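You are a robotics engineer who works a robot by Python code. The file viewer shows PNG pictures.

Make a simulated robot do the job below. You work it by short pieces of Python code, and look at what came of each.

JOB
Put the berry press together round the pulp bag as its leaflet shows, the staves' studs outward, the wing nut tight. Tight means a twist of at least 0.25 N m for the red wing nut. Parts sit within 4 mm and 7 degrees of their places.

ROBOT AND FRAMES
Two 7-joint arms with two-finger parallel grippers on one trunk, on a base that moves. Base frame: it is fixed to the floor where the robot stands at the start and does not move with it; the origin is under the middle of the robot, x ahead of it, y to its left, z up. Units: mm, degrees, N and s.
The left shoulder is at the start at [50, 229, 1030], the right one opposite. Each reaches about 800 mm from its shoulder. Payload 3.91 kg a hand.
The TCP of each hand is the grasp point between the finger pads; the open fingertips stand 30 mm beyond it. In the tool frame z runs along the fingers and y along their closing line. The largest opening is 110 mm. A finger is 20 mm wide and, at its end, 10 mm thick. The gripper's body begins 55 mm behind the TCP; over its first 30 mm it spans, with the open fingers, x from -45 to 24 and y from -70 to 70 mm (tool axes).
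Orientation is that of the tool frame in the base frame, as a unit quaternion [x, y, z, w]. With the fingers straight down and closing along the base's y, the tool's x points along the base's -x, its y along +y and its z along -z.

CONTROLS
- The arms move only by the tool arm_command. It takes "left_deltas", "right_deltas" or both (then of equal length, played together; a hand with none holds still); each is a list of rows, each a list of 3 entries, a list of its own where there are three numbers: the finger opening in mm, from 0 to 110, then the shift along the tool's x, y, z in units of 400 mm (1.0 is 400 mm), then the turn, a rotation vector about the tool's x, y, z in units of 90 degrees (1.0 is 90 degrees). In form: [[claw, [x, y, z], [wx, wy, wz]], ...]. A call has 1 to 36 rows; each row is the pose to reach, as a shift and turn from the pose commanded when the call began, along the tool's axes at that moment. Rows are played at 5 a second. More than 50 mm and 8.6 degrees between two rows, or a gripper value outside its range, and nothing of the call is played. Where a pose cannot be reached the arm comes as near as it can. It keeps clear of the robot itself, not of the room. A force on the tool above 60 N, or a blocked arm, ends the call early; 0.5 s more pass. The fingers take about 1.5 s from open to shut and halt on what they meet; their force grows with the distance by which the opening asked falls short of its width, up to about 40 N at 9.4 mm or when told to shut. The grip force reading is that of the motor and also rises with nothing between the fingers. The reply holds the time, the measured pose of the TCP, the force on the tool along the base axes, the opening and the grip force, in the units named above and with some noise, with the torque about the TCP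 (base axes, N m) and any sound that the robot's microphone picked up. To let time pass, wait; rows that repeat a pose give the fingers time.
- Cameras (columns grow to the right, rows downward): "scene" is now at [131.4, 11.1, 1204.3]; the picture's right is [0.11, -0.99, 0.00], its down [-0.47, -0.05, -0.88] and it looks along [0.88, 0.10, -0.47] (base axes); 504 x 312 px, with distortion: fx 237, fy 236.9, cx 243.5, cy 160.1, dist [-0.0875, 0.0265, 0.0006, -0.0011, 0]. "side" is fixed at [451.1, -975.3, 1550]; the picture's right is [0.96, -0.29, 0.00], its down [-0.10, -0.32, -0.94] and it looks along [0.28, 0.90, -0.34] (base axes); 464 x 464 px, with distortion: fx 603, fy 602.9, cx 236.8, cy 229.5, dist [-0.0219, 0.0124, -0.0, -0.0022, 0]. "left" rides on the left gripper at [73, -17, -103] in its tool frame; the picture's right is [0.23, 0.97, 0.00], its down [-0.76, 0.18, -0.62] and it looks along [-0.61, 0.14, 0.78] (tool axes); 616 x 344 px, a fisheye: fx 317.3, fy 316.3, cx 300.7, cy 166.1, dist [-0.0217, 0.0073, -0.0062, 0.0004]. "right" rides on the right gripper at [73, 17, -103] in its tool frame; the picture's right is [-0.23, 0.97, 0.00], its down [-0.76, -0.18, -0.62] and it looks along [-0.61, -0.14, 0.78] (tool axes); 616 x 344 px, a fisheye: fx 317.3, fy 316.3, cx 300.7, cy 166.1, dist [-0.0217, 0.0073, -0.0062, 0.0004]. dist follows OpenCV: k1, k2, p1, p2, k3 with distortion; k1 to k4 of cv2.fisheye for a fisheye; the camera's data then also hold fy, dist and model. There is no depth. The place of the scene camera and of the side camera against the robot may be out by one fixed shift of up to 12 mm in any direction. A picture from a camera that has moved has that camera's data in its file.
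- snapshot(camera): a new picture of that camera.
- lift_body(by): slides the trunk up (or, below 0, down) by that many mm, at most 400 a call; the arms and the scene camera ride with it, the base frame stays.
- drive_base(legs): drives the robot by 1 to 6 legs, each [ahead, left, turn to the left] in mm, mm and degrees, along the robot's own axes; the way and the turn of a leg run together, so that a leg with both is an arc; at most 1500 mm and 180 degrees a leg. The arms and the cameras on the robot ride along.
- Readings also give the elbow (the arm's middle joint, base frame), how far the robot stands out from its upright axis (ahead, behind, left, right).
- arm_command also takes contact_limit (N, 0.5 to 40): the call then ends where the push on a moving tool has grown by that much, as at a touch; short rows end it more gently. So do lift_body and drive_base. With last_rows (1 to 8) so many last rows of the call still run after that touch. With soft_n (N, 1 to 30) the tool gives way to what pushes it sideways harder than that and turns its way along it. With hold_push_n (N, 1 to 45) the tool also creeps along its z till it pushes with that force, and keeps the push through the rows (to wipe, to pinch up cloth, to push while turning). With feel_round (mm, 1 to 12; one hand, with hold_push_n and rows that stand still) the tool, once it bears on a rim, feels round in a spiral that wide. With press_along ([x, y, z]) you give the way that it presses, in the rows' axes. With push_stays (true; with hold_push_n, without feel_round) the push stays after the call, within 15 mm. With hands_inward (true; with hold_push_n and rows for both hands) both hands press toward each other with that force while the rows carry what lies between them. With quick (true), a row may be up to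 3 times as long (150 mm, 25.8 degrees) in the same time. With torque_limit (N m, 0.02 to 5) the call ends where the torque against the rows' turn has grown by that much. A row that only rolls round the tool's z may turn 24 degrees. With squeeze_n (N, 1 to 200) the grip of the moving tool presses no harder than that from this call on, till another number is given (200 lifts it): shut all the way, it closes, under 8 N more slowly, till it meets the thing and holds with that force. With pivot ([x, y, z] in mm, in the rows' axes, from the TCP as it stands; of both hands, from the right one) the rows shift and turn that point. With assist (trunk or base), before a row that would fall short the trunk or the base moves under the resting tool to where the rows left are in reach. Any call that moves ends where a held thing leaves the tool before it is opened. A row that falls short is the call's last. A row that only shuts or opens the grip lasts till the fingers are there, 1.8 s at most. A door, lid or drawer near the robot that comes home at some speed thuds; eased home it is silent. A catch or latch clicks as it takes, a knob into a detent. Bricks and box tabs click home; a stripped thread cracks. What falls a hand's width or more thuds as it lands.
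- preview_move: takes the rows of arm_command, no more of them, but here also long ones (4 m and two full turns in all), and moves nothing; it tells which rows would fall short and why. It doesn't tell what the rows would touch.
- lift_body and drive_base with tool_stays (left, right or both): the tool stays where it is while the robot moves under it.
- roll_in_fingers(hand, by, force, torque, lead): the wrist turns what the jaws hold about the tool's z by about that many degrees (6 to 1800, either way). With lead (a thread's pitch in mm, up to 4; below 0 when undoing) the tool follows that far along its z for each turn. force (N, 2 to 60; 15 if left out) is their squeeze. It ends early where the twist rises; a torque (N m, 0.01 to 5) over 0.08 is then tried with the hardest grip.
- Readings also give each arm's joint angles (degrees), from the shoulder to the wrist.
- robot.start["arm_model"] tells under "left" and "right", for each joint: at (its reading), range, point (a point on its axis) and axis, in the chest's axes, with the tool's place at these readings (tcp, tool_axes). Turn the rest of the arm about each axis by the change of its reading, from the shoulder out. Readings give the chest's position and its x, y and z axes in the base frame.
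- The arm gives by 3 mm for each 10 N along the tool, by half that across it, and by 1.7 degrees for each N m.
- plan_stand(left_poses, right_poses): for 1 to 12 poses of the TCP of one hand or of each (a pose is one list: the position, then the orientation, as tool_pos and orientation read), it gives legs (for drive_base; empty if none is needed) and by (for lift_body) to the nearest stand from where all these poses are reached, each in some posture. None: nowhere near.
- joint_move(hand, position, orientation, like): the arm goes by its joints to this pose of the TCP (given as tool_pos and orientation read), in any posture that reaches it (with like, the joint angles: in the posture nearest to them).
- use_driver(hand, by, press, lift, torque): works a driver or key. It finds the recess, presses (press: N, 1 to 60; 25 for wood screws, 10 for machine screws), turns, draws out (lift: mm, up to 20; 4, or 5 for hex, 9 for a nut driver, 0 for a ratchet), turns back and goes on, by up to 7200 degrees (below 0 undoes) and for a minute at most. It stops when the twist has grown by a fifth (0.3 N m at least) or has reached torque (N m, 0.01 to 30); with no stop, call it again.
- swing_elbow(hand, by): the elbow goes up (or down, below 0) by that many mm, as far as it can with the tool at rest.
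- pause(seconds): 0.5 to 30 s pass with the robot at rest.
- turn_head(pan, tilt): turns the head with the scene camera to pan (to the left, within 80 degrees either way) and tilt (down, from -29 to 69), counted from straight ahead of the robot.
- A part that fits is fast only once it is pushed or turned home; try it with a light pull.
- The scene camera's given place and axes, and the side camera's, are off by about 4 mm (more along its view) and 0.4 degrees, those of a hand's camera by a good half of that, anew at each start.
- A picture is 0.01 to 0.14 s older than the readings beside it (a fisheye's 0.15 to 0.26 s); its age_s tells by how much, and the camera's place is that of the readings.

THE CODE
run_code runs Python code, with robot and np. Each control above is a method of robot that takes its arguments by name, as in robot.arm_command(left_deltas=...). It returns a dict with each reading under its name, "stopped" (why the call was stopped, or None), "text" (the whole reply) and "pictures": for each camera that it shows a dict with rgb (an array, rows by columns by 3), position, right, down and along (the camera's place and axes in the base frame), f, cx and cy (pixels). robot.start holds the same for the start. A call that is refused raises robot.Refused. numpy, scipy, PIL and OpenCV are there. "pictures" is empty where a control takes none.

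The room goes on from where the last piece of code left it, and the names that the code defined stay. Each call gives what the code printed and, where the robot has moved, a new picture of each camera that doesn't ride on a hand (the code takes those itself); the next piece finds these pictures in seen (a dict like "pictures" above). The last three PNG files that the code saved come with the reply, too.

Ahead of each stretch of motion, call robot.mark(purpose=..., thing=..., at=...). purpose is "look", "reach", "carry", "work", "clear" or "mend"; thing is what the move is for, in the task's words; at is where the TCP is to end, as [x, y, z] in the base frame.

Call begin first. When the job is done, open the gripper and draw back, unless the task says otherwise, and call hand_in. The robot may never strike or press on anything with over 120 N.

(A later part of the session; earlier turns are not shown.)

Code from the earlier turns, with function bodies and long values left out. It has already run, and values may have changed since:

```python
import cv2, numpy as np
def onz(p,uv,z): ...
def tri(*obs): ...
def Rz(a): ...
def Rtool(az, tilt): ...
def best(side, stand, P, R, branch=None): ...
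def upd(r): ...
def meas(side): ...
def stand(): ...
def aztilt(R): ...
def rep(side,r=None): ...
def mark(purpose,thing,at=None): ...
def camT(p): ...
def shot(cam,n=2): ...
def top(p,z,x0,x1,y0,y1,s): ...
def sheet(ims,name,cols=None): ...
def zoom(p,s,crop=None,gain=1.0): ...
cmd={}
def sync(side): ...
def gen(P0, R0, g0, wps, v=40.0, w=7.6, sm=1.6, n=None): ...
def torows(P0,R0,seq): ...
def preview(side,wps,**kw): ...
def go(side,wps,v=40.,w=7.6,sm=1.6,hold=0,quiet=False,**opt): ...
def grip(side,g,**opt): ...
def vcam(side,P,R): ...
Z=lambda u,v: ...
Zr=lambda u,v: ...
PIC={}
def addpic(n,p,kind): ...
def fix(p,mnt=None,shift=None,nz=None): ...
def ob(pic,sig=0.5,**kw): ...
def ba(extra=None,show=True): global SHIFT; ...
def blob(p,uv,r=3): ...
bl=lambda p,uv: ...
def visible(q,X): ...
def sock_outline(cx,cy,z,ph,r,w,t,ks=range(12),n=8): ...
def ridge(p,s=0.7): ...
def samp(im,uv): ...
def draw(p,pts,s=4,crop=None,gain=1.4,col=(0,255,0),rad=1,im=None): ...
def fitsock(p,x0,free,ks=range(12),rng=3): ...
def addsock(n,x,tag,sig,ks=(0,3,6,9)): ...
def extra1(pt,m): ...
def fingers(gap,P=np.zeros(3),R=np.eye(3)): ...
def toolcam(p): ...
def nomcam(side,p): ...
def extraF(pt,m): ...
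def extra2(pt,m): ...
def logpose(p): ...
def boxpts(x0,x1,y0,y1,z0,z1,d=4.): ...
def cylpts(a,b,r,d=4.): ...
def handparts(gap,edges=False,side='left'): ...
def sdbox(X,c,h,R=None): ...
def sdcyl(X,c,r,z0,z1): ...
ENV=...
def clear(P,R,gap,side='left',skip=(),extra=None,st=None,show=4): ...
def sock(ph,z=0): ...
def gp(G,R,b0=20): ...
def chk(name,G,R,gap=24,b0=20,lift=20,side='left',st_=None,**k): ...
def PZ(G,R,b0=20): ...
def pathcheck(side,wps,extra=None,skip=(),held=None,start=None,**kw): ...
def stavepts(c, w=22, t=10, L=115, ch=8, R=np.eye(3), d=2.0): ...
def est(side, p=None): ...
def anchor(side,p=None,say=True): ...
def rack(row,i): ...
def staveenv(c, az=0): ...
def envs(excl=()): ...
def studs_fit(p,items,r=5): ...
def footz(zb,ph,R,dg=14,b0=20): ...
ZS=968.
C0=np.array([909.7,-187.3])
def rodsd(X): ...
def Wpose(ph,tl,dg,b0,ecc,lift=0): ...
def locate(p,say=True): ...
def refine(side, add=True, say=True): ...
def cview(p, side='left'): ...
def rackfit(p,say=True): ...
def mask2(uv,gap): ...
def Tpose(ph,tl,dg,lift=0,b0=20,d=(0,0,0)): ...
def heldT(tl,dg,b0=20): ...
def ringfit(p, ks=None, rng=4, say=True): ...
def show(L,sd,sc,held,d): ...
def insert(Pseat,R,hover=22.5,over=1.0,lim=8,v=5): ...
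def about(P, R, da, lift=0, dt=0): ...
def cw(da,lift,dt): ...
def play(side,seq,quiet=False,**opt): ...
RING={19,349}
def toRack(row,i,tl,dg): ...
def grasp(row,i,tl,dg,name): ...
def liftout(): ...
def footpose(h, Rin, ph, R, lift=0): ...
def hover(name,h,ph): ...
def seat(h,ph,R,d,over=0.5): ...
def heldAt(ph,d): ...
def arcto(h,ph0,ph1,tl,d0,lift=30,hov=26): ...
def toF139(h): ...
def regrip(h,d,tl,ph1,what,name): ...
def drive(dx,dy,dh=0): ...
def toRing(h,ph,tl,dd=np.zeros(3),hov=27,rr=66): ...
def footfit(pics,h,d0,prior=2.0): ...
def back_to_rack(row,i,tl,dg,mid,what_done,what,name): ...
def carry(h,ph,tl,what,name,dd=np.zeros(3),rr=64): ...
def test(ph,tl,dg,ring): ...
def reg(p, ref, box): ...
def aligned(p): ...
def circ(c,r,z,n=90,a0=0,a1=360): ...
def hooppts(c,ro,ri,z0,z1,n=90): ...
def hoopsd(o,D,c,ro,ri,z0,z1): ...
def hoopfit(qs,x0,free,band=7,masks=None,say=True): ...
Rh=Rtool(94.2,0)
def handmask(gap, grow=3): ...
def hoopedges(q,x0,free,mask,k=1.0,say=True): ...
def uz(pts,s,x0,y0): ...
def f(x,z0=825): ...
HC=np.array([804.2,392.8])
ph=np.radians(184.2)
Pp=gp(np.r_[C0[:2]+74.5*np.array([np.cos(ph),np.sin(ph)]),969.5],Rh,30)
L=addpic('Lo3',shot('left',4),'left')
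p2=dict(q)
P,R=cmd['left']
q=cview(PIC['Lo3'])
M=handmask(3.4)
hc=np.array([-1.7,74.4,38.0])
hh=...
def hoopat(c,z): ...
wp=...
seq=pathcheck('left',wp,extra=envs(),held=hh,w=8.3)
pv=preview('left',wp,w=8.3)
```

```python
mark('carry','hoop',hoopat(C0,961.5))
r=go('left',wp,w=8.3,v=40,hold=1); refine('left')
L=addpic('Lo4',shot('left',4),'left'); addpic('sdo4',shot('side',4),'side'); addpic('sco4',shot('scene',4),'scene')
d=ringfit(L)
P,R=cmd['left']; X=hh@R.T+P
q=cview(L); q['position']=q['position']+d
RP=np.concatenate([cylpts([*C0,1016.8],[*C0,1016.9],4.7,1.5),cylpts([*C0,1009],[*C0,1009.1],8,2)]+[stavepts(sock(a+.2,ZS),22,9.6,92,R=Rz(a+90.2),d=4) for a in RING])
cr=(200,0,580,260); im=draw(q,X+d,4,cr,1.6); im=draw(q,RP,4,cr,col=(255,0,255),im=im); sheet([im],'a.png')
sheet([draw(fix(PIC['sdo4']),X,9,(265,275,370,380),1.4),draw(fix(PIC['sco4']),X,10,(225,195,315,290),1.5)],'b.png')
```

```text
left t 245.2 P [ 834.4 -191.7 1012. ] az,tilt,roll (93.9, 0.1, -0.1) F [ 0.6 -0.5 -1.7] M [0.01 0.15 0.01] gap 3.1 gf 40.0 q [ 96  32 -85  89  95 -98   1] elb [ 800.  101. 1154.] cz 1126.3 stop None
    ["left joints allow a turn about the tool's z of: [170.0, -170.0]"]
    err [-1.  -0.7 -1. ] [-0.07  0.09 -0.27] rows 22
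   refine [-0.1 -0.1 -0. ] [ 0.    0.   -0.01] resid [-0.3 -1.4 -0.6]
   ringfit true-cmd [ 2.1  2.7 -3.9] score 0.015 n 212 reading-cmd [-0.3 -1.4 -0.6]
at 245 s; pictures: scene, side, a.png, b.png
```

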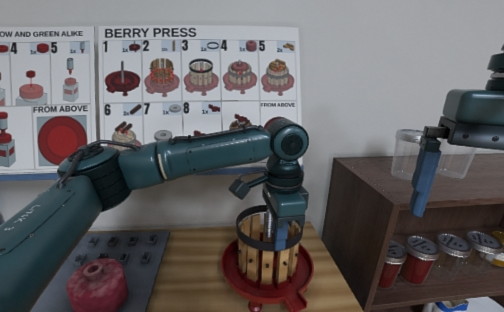

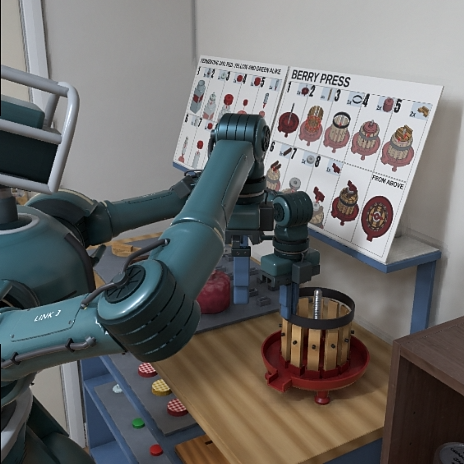

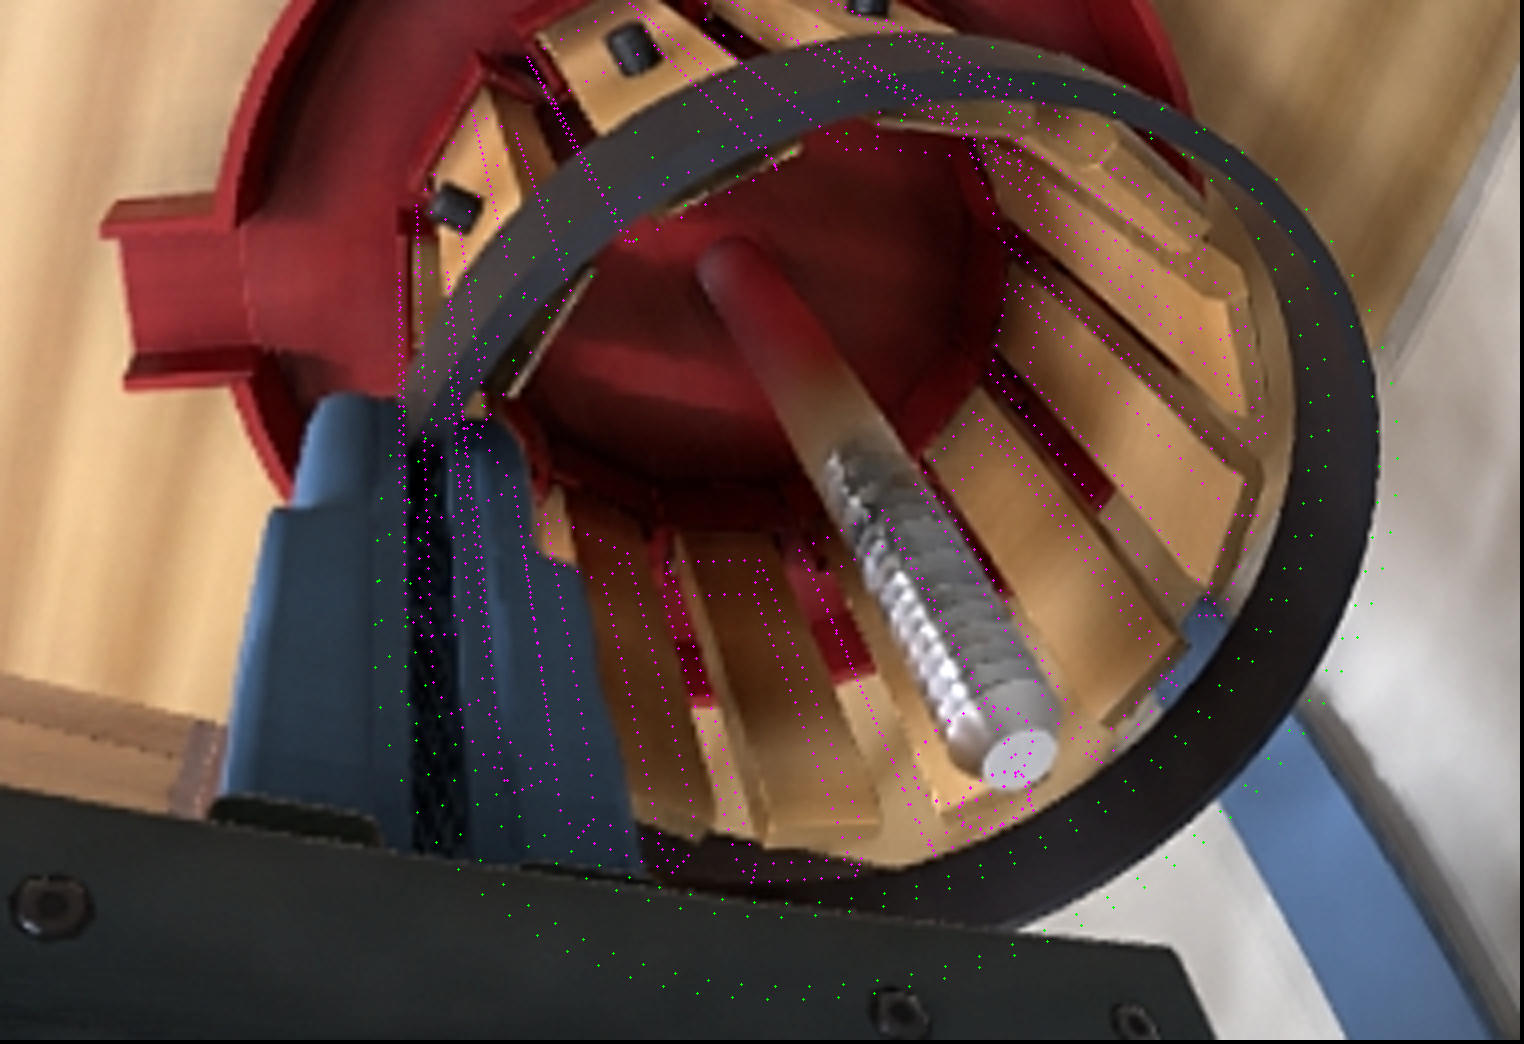

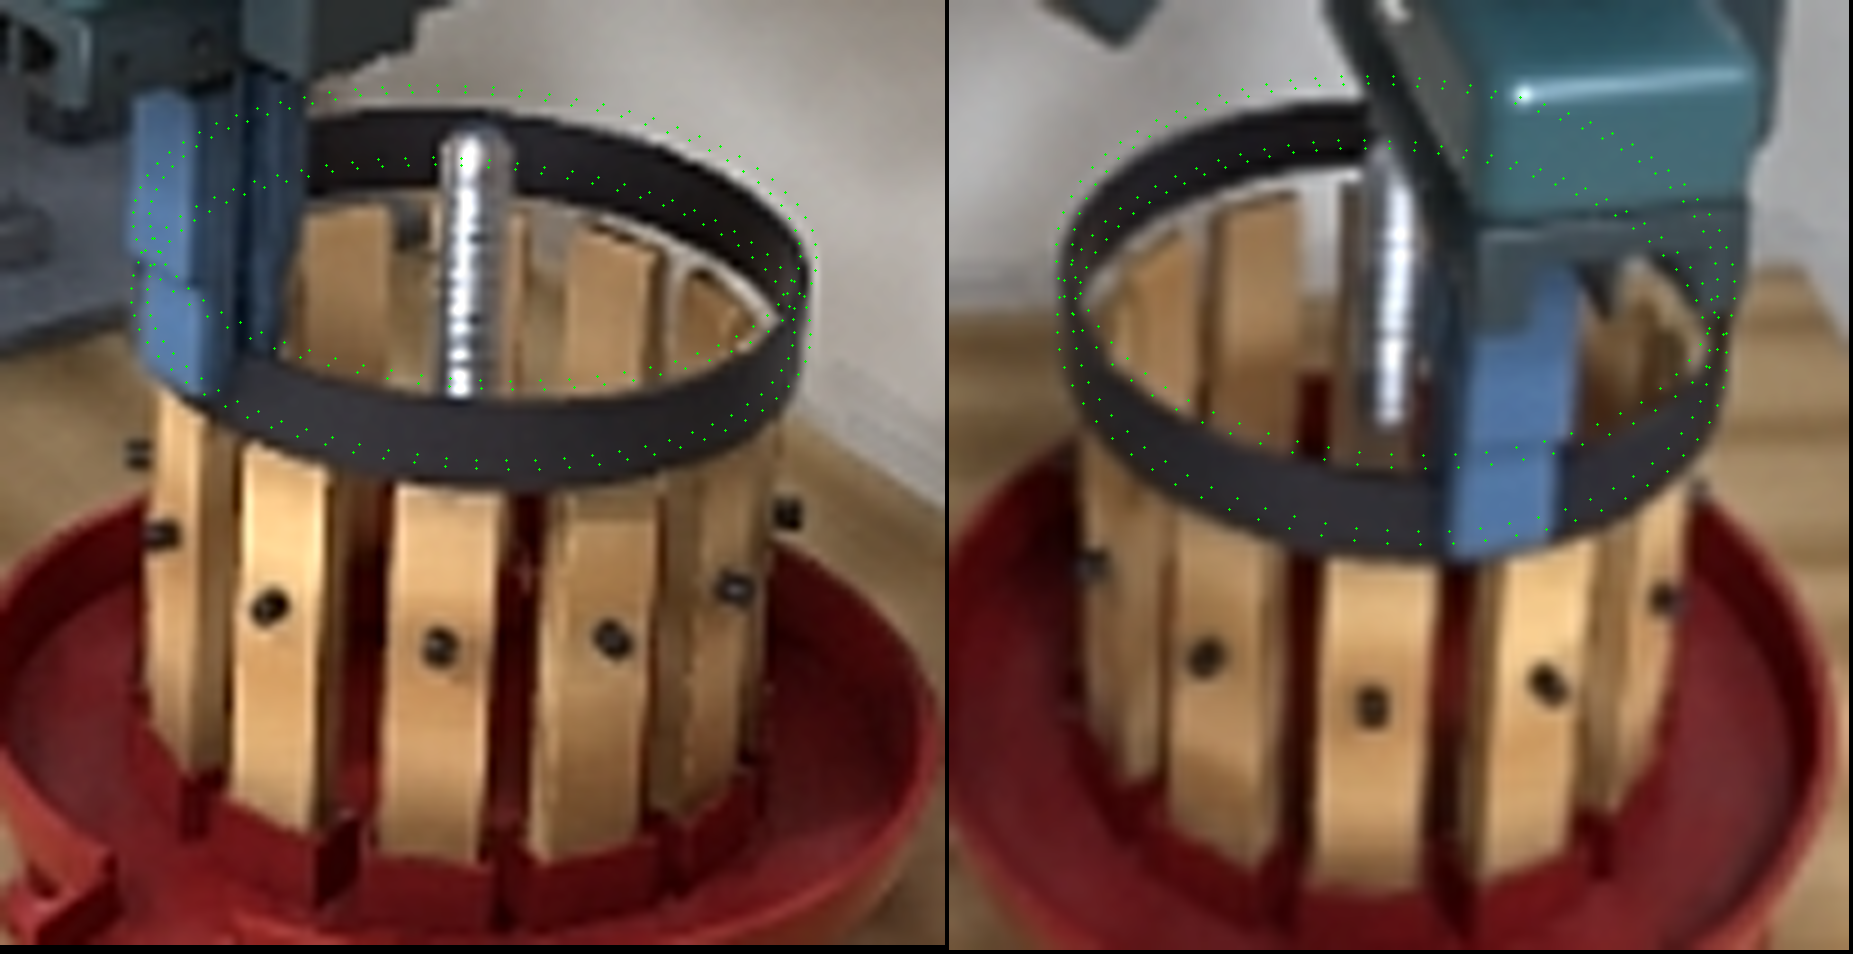

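```python
P,R=cmd['left']
r=go('left',[(P+[0.3,0,-12.5],R,None,4)],contact_limit=6)
addpic('sdo5',shot('side',4),'side'); addpic('sco5',shot('scene',4),'scene'); L=addpic('Lo5',shot('left',3),'left')
sheet([zoom(PIC['sdo5'],8,(265,275,370,380),1.4),zoom(PIC['sco5'],9,(225,195,315,290),1.5)],'b.png'); sheet([zoom(L,3.5,(200,0,580,260),1.5)],'a.png')
```

```text
left t 246.5 P [ 835.8 -191.7  999.2] az,tilt,roll (93.9, 0.1, -0.1) F [ 0.   0.2 -1.9] M [-0.01  0.16 -0.01] gap 3.1 gf 40.3 q [ 95  33 -86  89  94 -97   1] elb [ 803.  104. 1150.] cz 1126.3 stop None
    ["left joints allow a turn about the tool's z of: [170.0, -170.0]"]
    err [ 0.2 -0.6 -1.3] [-0.08  0.08 -0.26] rows 5
at 247 s; pictures: scene, side, b.png, a.png
```

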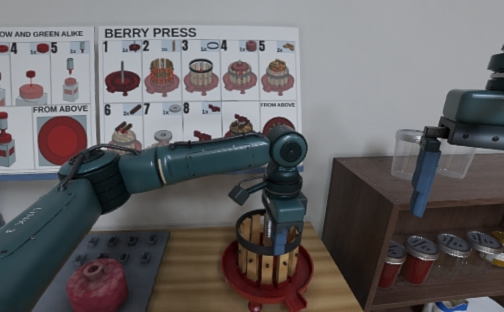

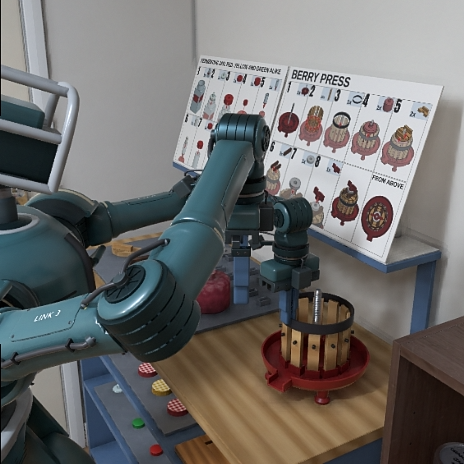

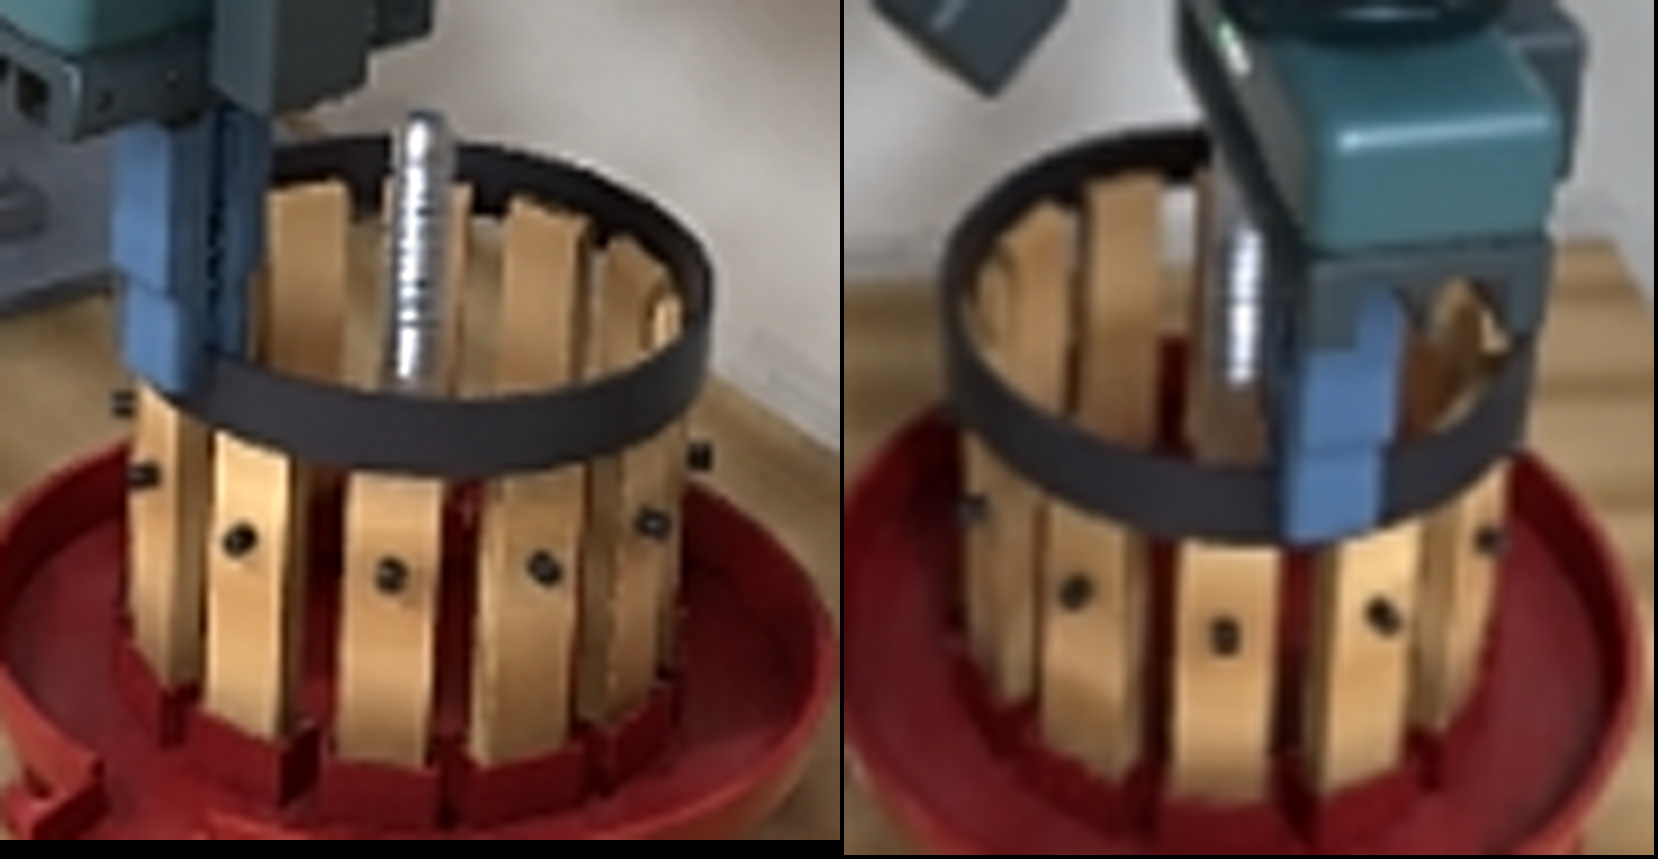

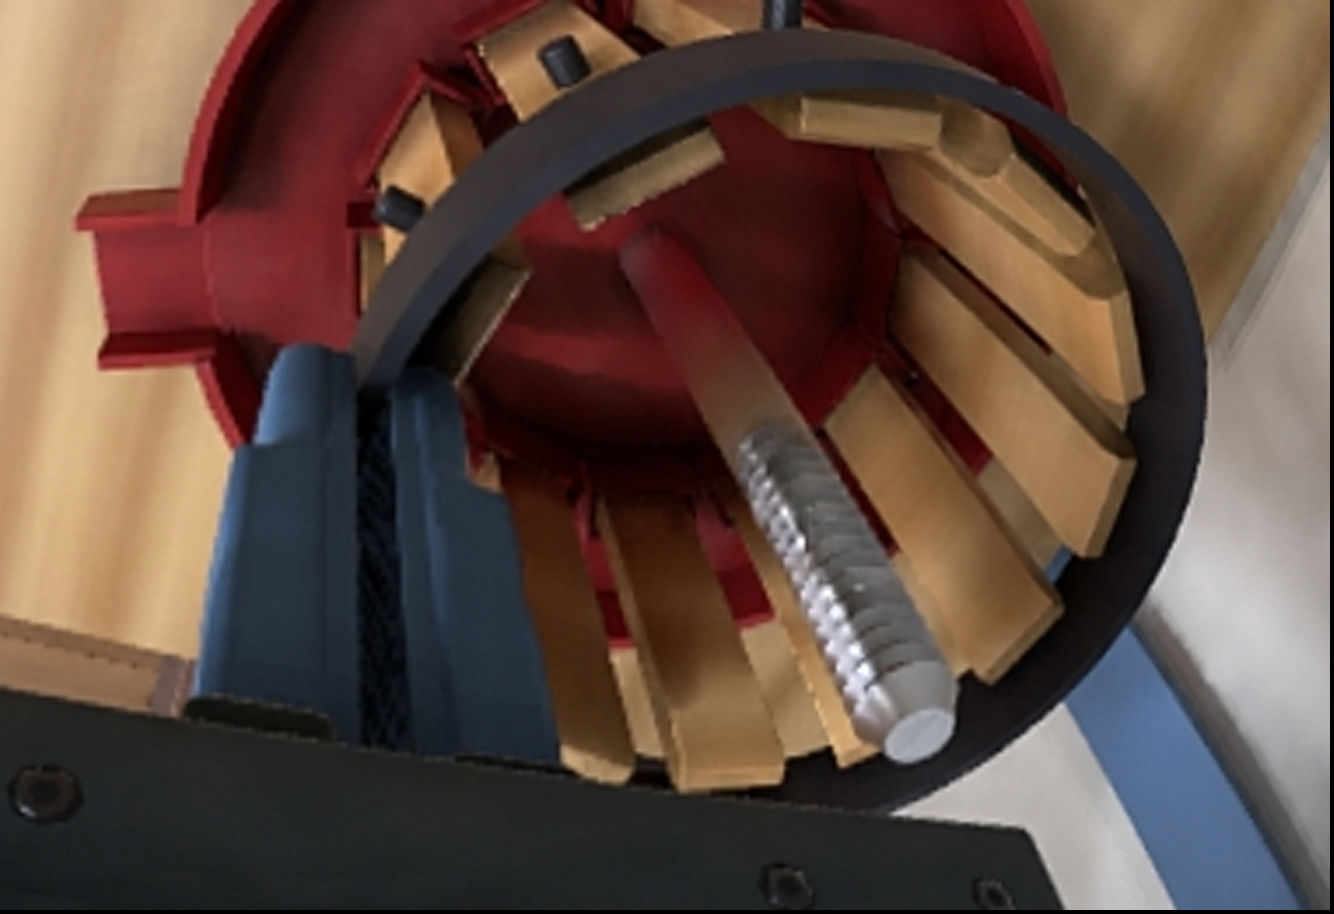

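```python
mark('clear','hoop',cmd['left'][0]); r=grip('left',12); print(r['text'][-300:])
addpic('sdo6',shot('side',4),'side'); addpic('sco6',shot('scene',4),'scene'); L=addpic('Lo6',shot('left',3),'left')
sheet([zoom(PIC['sdo6'],8,(265,275,370,380),1.4),zoom(PIC['sco6'],9,(225,195,315,290),1.5)],'b.png'); sheet([zoom(L,3.5,(200,0,580,260),1.5)],'a.png')
```

```text
left t 247.1 P [ 836.  -191.8  999.2] az,tilt,roll (93.9, 0.3, -0.3) F [-0.6  0.2  0.3] M [ 0.   -0.04 -0.03] gap 12.0 gf 0.0 q [ 95  33 -86  89  94 -97   1] elb [ 803.  104. 1150.] cz 1126.4 stop None
    ["left joints allow a turn about the tool's z of: [170.0, -170.0]"]
tool's z of: [170.0, -170.0]
trunk travel left (down, up): [-345.0, 158.0]
robot x, y, heading: [338.0, 7.5, -17.1]
stands out: [559.0, 295.0, 444.0, 418.0]
chest position: [338.4, 11.9, 1126.4]
chest axes: [[0.9553, -0.2956, 0.0], [0.2956, 0.9553, 0.0], [0.0, 0.0, 1.0]]
head pan, tilt: [25.0, 20.0]
at 247 s; pictures: scene, side, b.png, a.png
```

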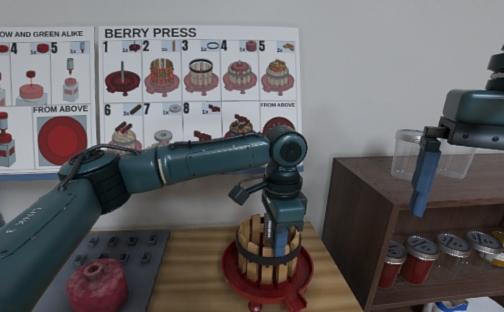

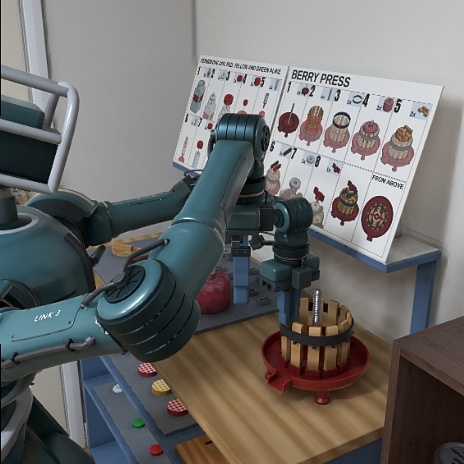

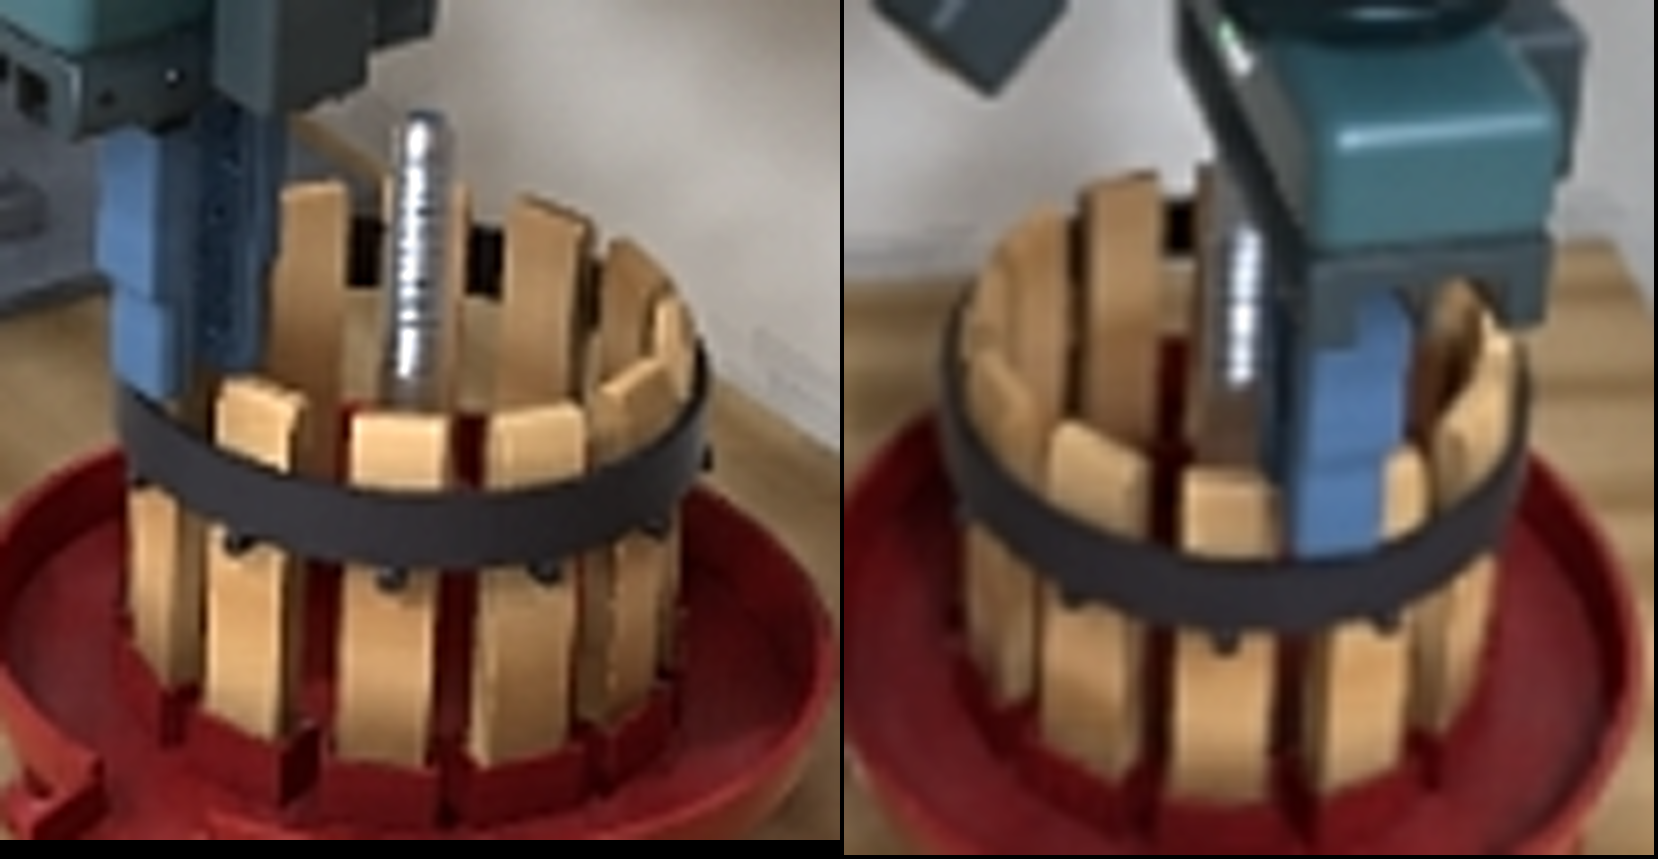

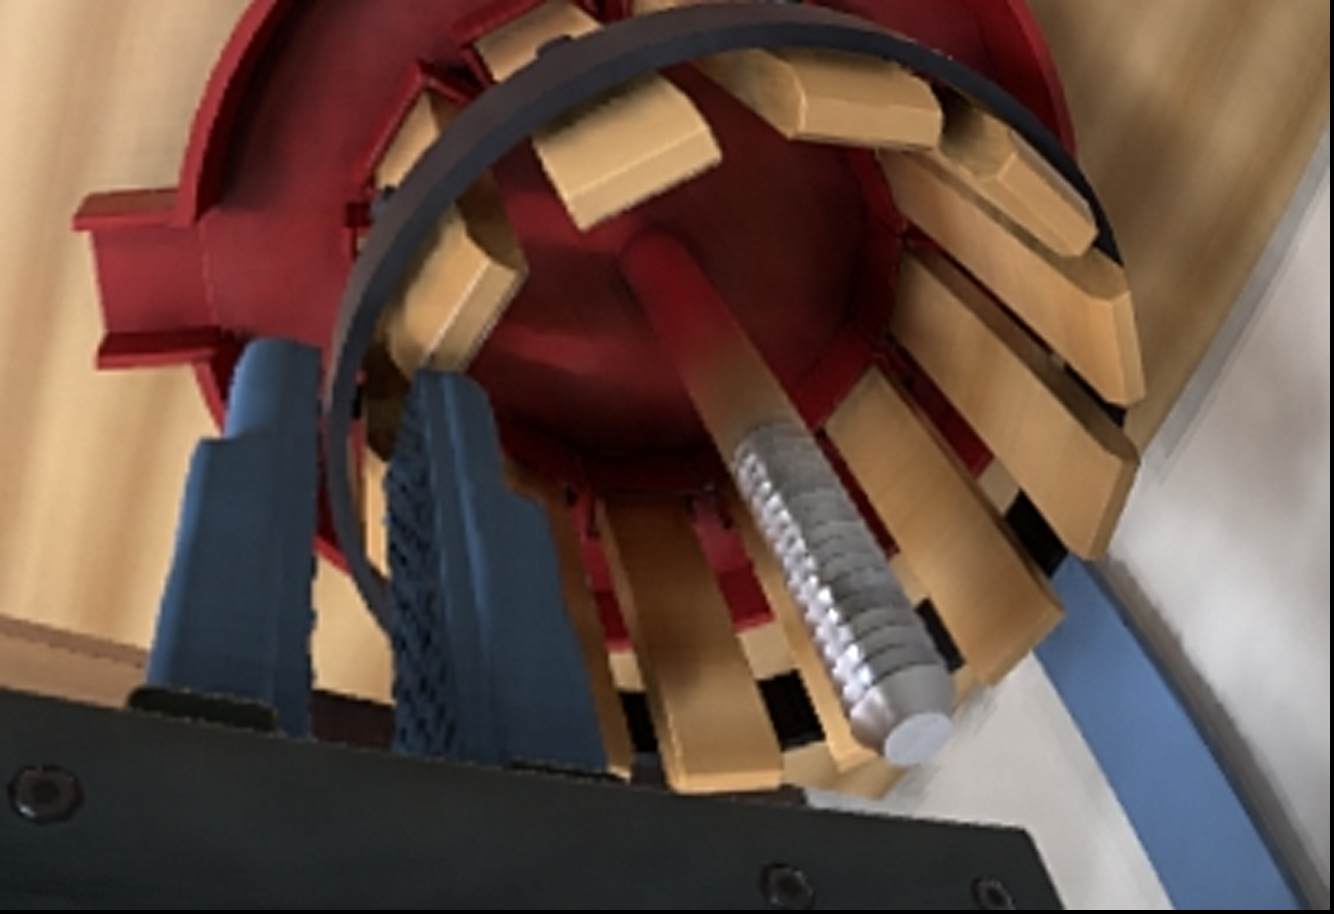

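```python
ENV['hoop']=lambda X:np.maximum(abs(np.hypot(X[:,0]-C0[0],X[:,1]-C0[1])-74.2)-2,np.maximum(X[:,2]-952,932-X[:,2]))
for az in (94,120,150,180):
    Rb=Rtool(az,0)
    print(az,[int(best('left',stand(),np.array(p,float),Rb,branch=-1)[0]) for p in ([859,191,940],[859,191,1000],[880,0,1140],[*C0[:2],1140],[*C0[:2],971])],clear(np.r_[C0[:2],971],Rb,34,extra=envs(),show=3),clear(np.r_[C0[:2],1140],Rb,34,extra=envs(),show=2))
q=fix(PIC['sco6']); 
def bagpts(c,r=55,z0=825,z1=908,rn=15,zn=924): return np.concatenate([circ(c,r,z0,40),circ(c,r,z1,40),circ(c,rn,z1,16),circ(c,rn,zn,16)])
X=bagpts((859,191))
sheet([draw(fix(PIC['sco1']),X,9,(55,240,140,312),1.5),draw(fix(PIC['L1']),X,8,(390,5,490,100),1.5)],'a.png')
```

```text
94 [32, 34, 17, 21, 33] [(9.0, 'body', 'rod'), (9.0, 'fing', 'rod'), (21.6, 'box', 'rod')] [(56.6, 'body', 'leaflet'), (59.1, 'fing', 'leaflet')]
120 [32, 34, 17, 21, 33] [(9.0, 'body', 'rod'), (9.0, 'fing', 'rod'), (21.6, 'box', 'rod')] [(53.8, 'body', 'leaflet'), (58.4, 'fing', 'leaflet')]
150 [32, 34, 17, 21, 33] [(9.0, 'body', 'rod'), (9.0, 'fing', 'rod'), (21.6, 'box', 'rod')] [(64.3, 'fing', 'leaflet'), (64.8, 'fing', 'shelf')]
180 [32, 34, 17, 21, 33] [(9.0, 'body', 'rod'), (9.0, 'fing', 'rod'), (21.6, 'box', 'rod')] [(69.2, 'box', 'leaflet'), (76.0, 'fing', 'leaflet')]
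at 247 s; pictures: a.png
```

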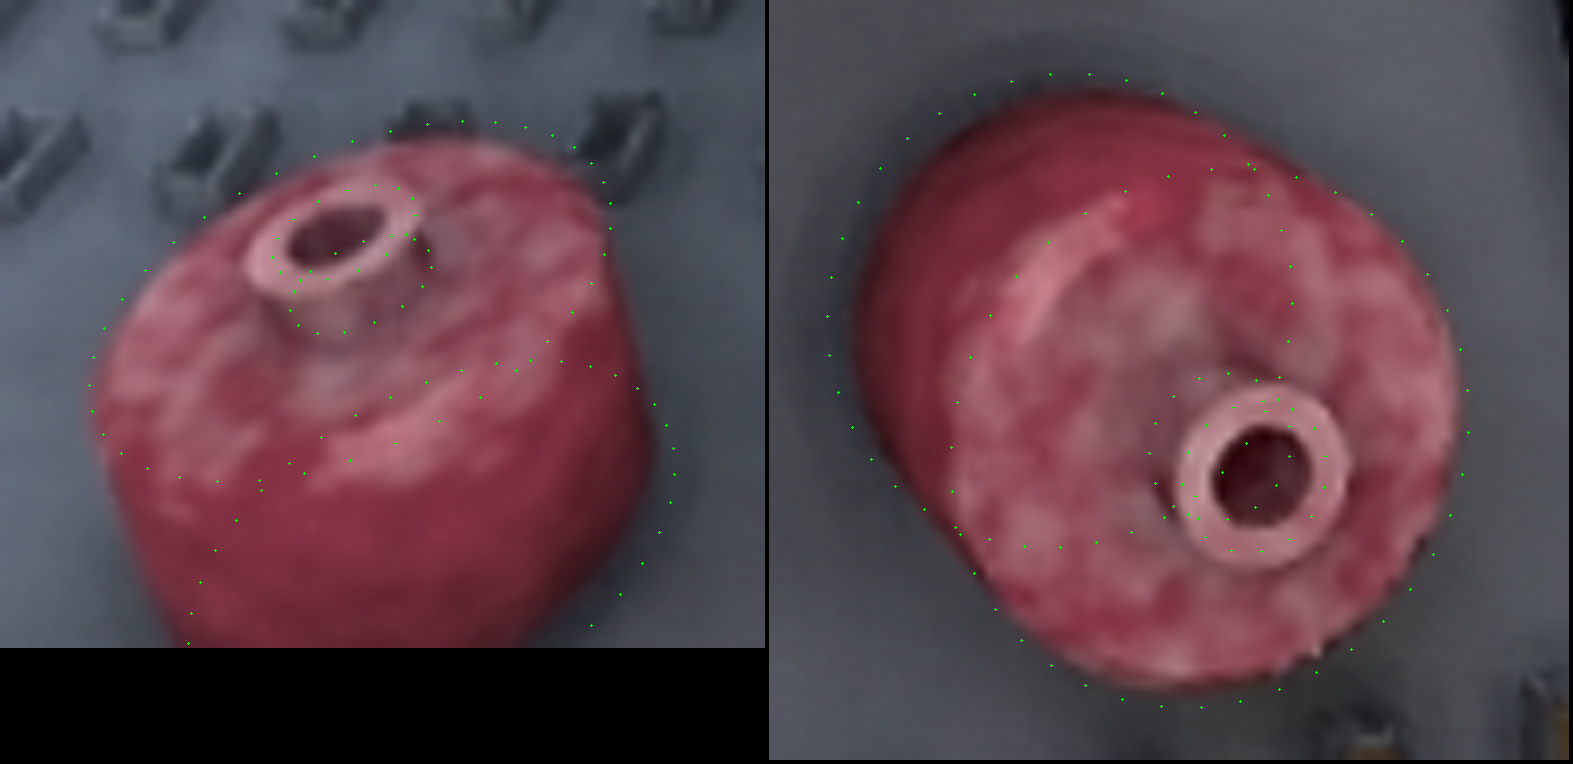

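```python
P,R=cmd['left']; Rb=Rtool(94.2,0); BC=np.array([860,193.])
wp=[(P+[-2,2,22],R,14,18),([842,-90,1035],Rb,35),([857,130,1015],Rb,56),(np.r_[BC,990],Rb,58,25)]
seq=pathcheck('left',wp,extra=envs(),w=8.3)
mark('reach','pulp bag',np.r_[BC,940])
r=go('left',wp,w=8.3,hold=1); refine('left')
L=addpic('Lb1',shot('left',4),'left'); addpic('scb1',shot('scene',4),'scene'); addpic('sdb1',shot('side',4),'side'); q=cview(L)
sheet([draw(q,bagpts(BC,rn=18),2.5,None,1.4)],'a.png'); sheet([zoom(PIC['sdb1'],8,(265,275,370,380),1.4),zoom(PIC['scb1'],9,(225,195,315,290),1.5)],'b.png')
```

```text
14 rows; clear [(8.0, ('fing', 's169'), 0), (8.0, ('fing', 's199'), 0), (24.0, ('fing', 'hoop'), 0), (25.2, ('fing', 's139'), 0), (29.1, ('fing', 's229'), 0)] marg 25 34
left t 250.4 P [861.1 192.2 987.2] az,tilt,roll (94.2, 0.3, 0.3) F [-0.4  0.5 -0.6] M [-0.01  0.02 -0.01] gap 57.2 gf 0.0 q [ 92  96 -82 110  93 -99 -42] elb [ 632.  385. 1126.] cz 1126.0 stop None
    ["left joints allow a turn about the tool's z of: [130.0, -210.0]"]
    err [ 1.1 -0.8 -2.8] [ 0.06 -0.25 -0.01] rows 15
   refine [ 0.  -0.  -0.1] [-0.   -0.01 -0.  ] resid [ 1.  -0.9 -1.4]
at 250 s; pictures: scene, side, a.png, b.png
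```

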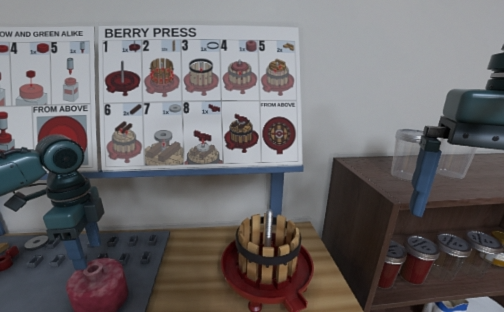

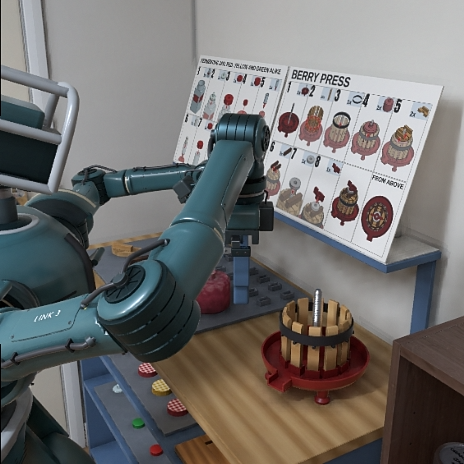

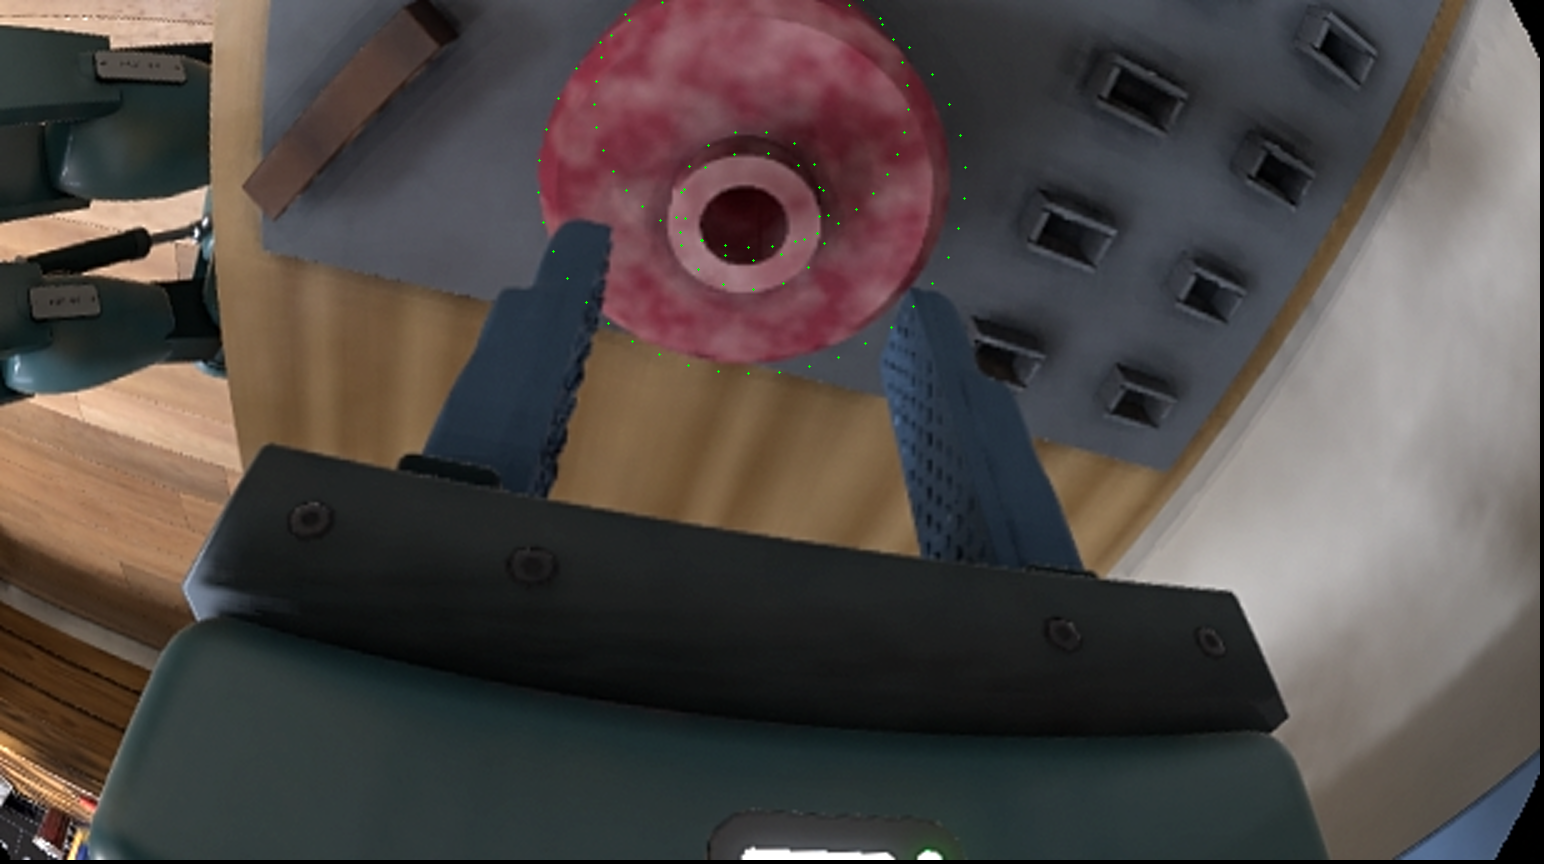

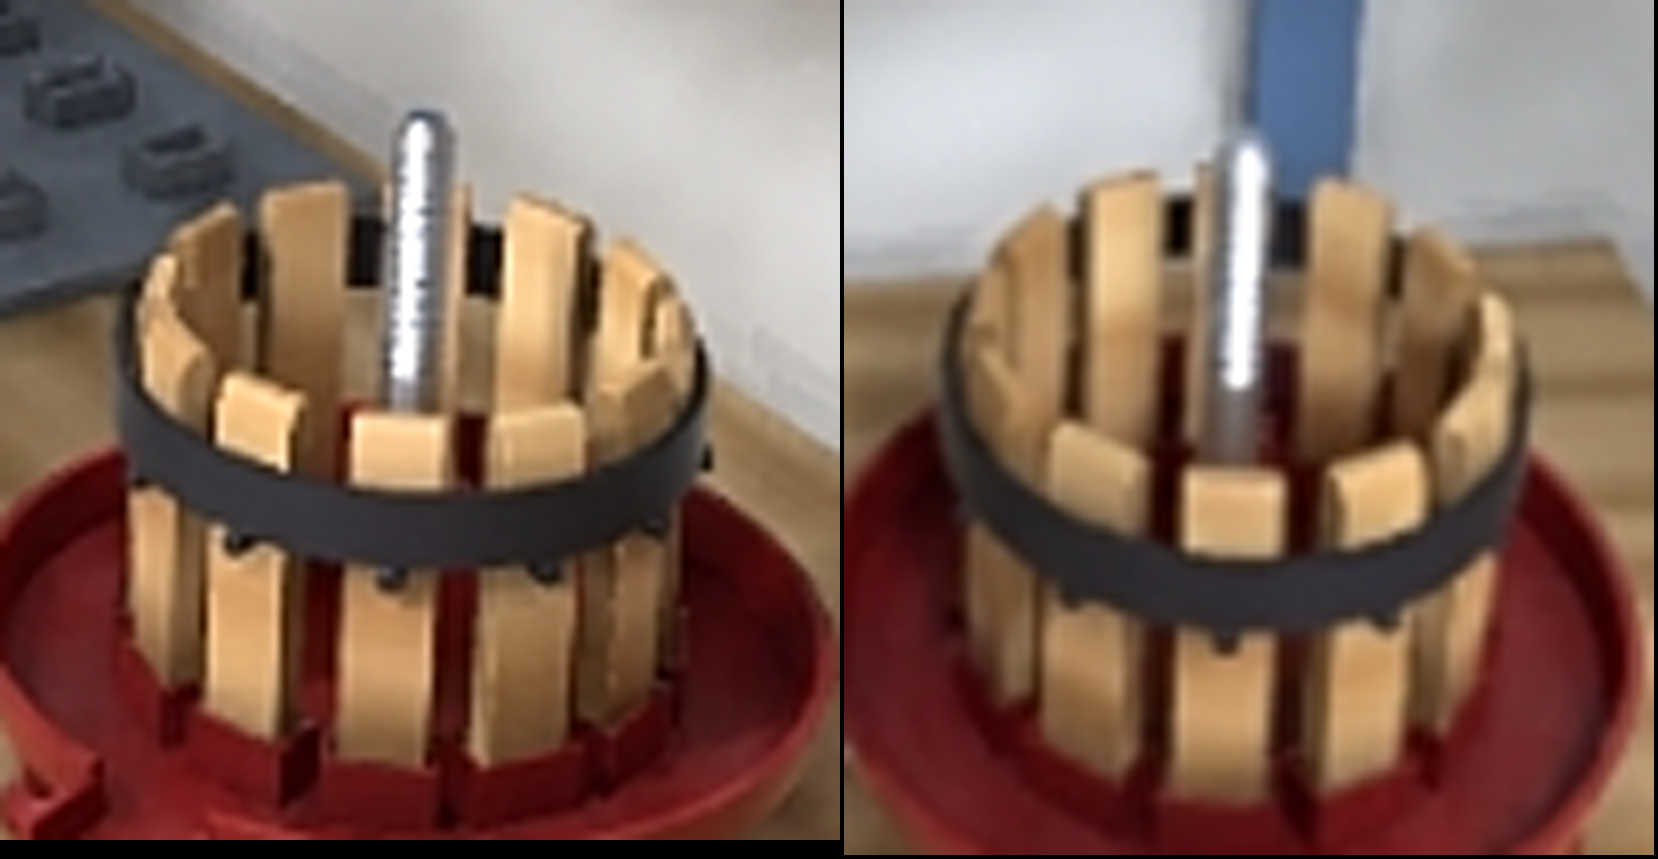

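```python
q=cview(PIC['Lb1']); qf=fix(PIC['Lb1']); QB1=q
u1=uz([(744.5,224)],2.5,0,0)[0]
print(tri((q,u1),(fix(PIC['L1']),(451.4,64.1)),(fix(PIC['sco1']),(91.9,266.0))))
print(tri((qf,u1),(fix(PIC['sco1']),(91.9,266.0))))
for z in (922,925,928):
    e=onz(q,uz([(668,222),(821,226),(745,155),(744,293)],2.5,0,0),z); e2=onz(q,uz([(700,224),(790,226)],2.5,0,0),z)
    print(z,onz(q,[u1],z).round(1),onz(qf,[u1],z).round(1),np.linalg.norm(e[0]-e[1]).round(1),np.linalg.norm(e[2]-e[3]).round(1),np.linalg.norm(e2[0]-e2[1]).round(1))
sheet([zoom(q,7,(205,0,390,150),1.5),zoom(q,9,(90,0,190,95),2.0)],'a.png')
```

```text
(array([858.41, 192.51, 923.77]), [0.68, 0.56, 0.45])
(array([858.68, 192.01, 923.54]), [1.88, 0.64])
922 [[858.6 191.3 922. ]] [[859.8 190.5 922. ]] 36.5 36.8 21.5
925 [[858.2 192.6 925. ]] [[859.4 191.8 925. ]] 35.9 36.2 21.1
928 [[857.9 193.9 928. ]] [[859.  193.1 928. ]] 35.3 35.5 20.7
at 250 s; pictures: none, as the robot has not moved
```

```python
BC=np.array([858.5,192.1])
X=np.concatenate([circ(BC,18,z,60) for z in (924,912,908)]); im=draw(q,X,6,(205,0,390,150),1.7); im=draw(q,np.concatenate([circ(BC,50,908,90),circ(BC,55,902,90)]),6,(205,0,390,150),col=(0,200,255),im=im)
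sheet([im,zoom(q,8,(90,0,190,95),2.0)],'a.png')
```

```text
at 250 s; pictures: a.png
```

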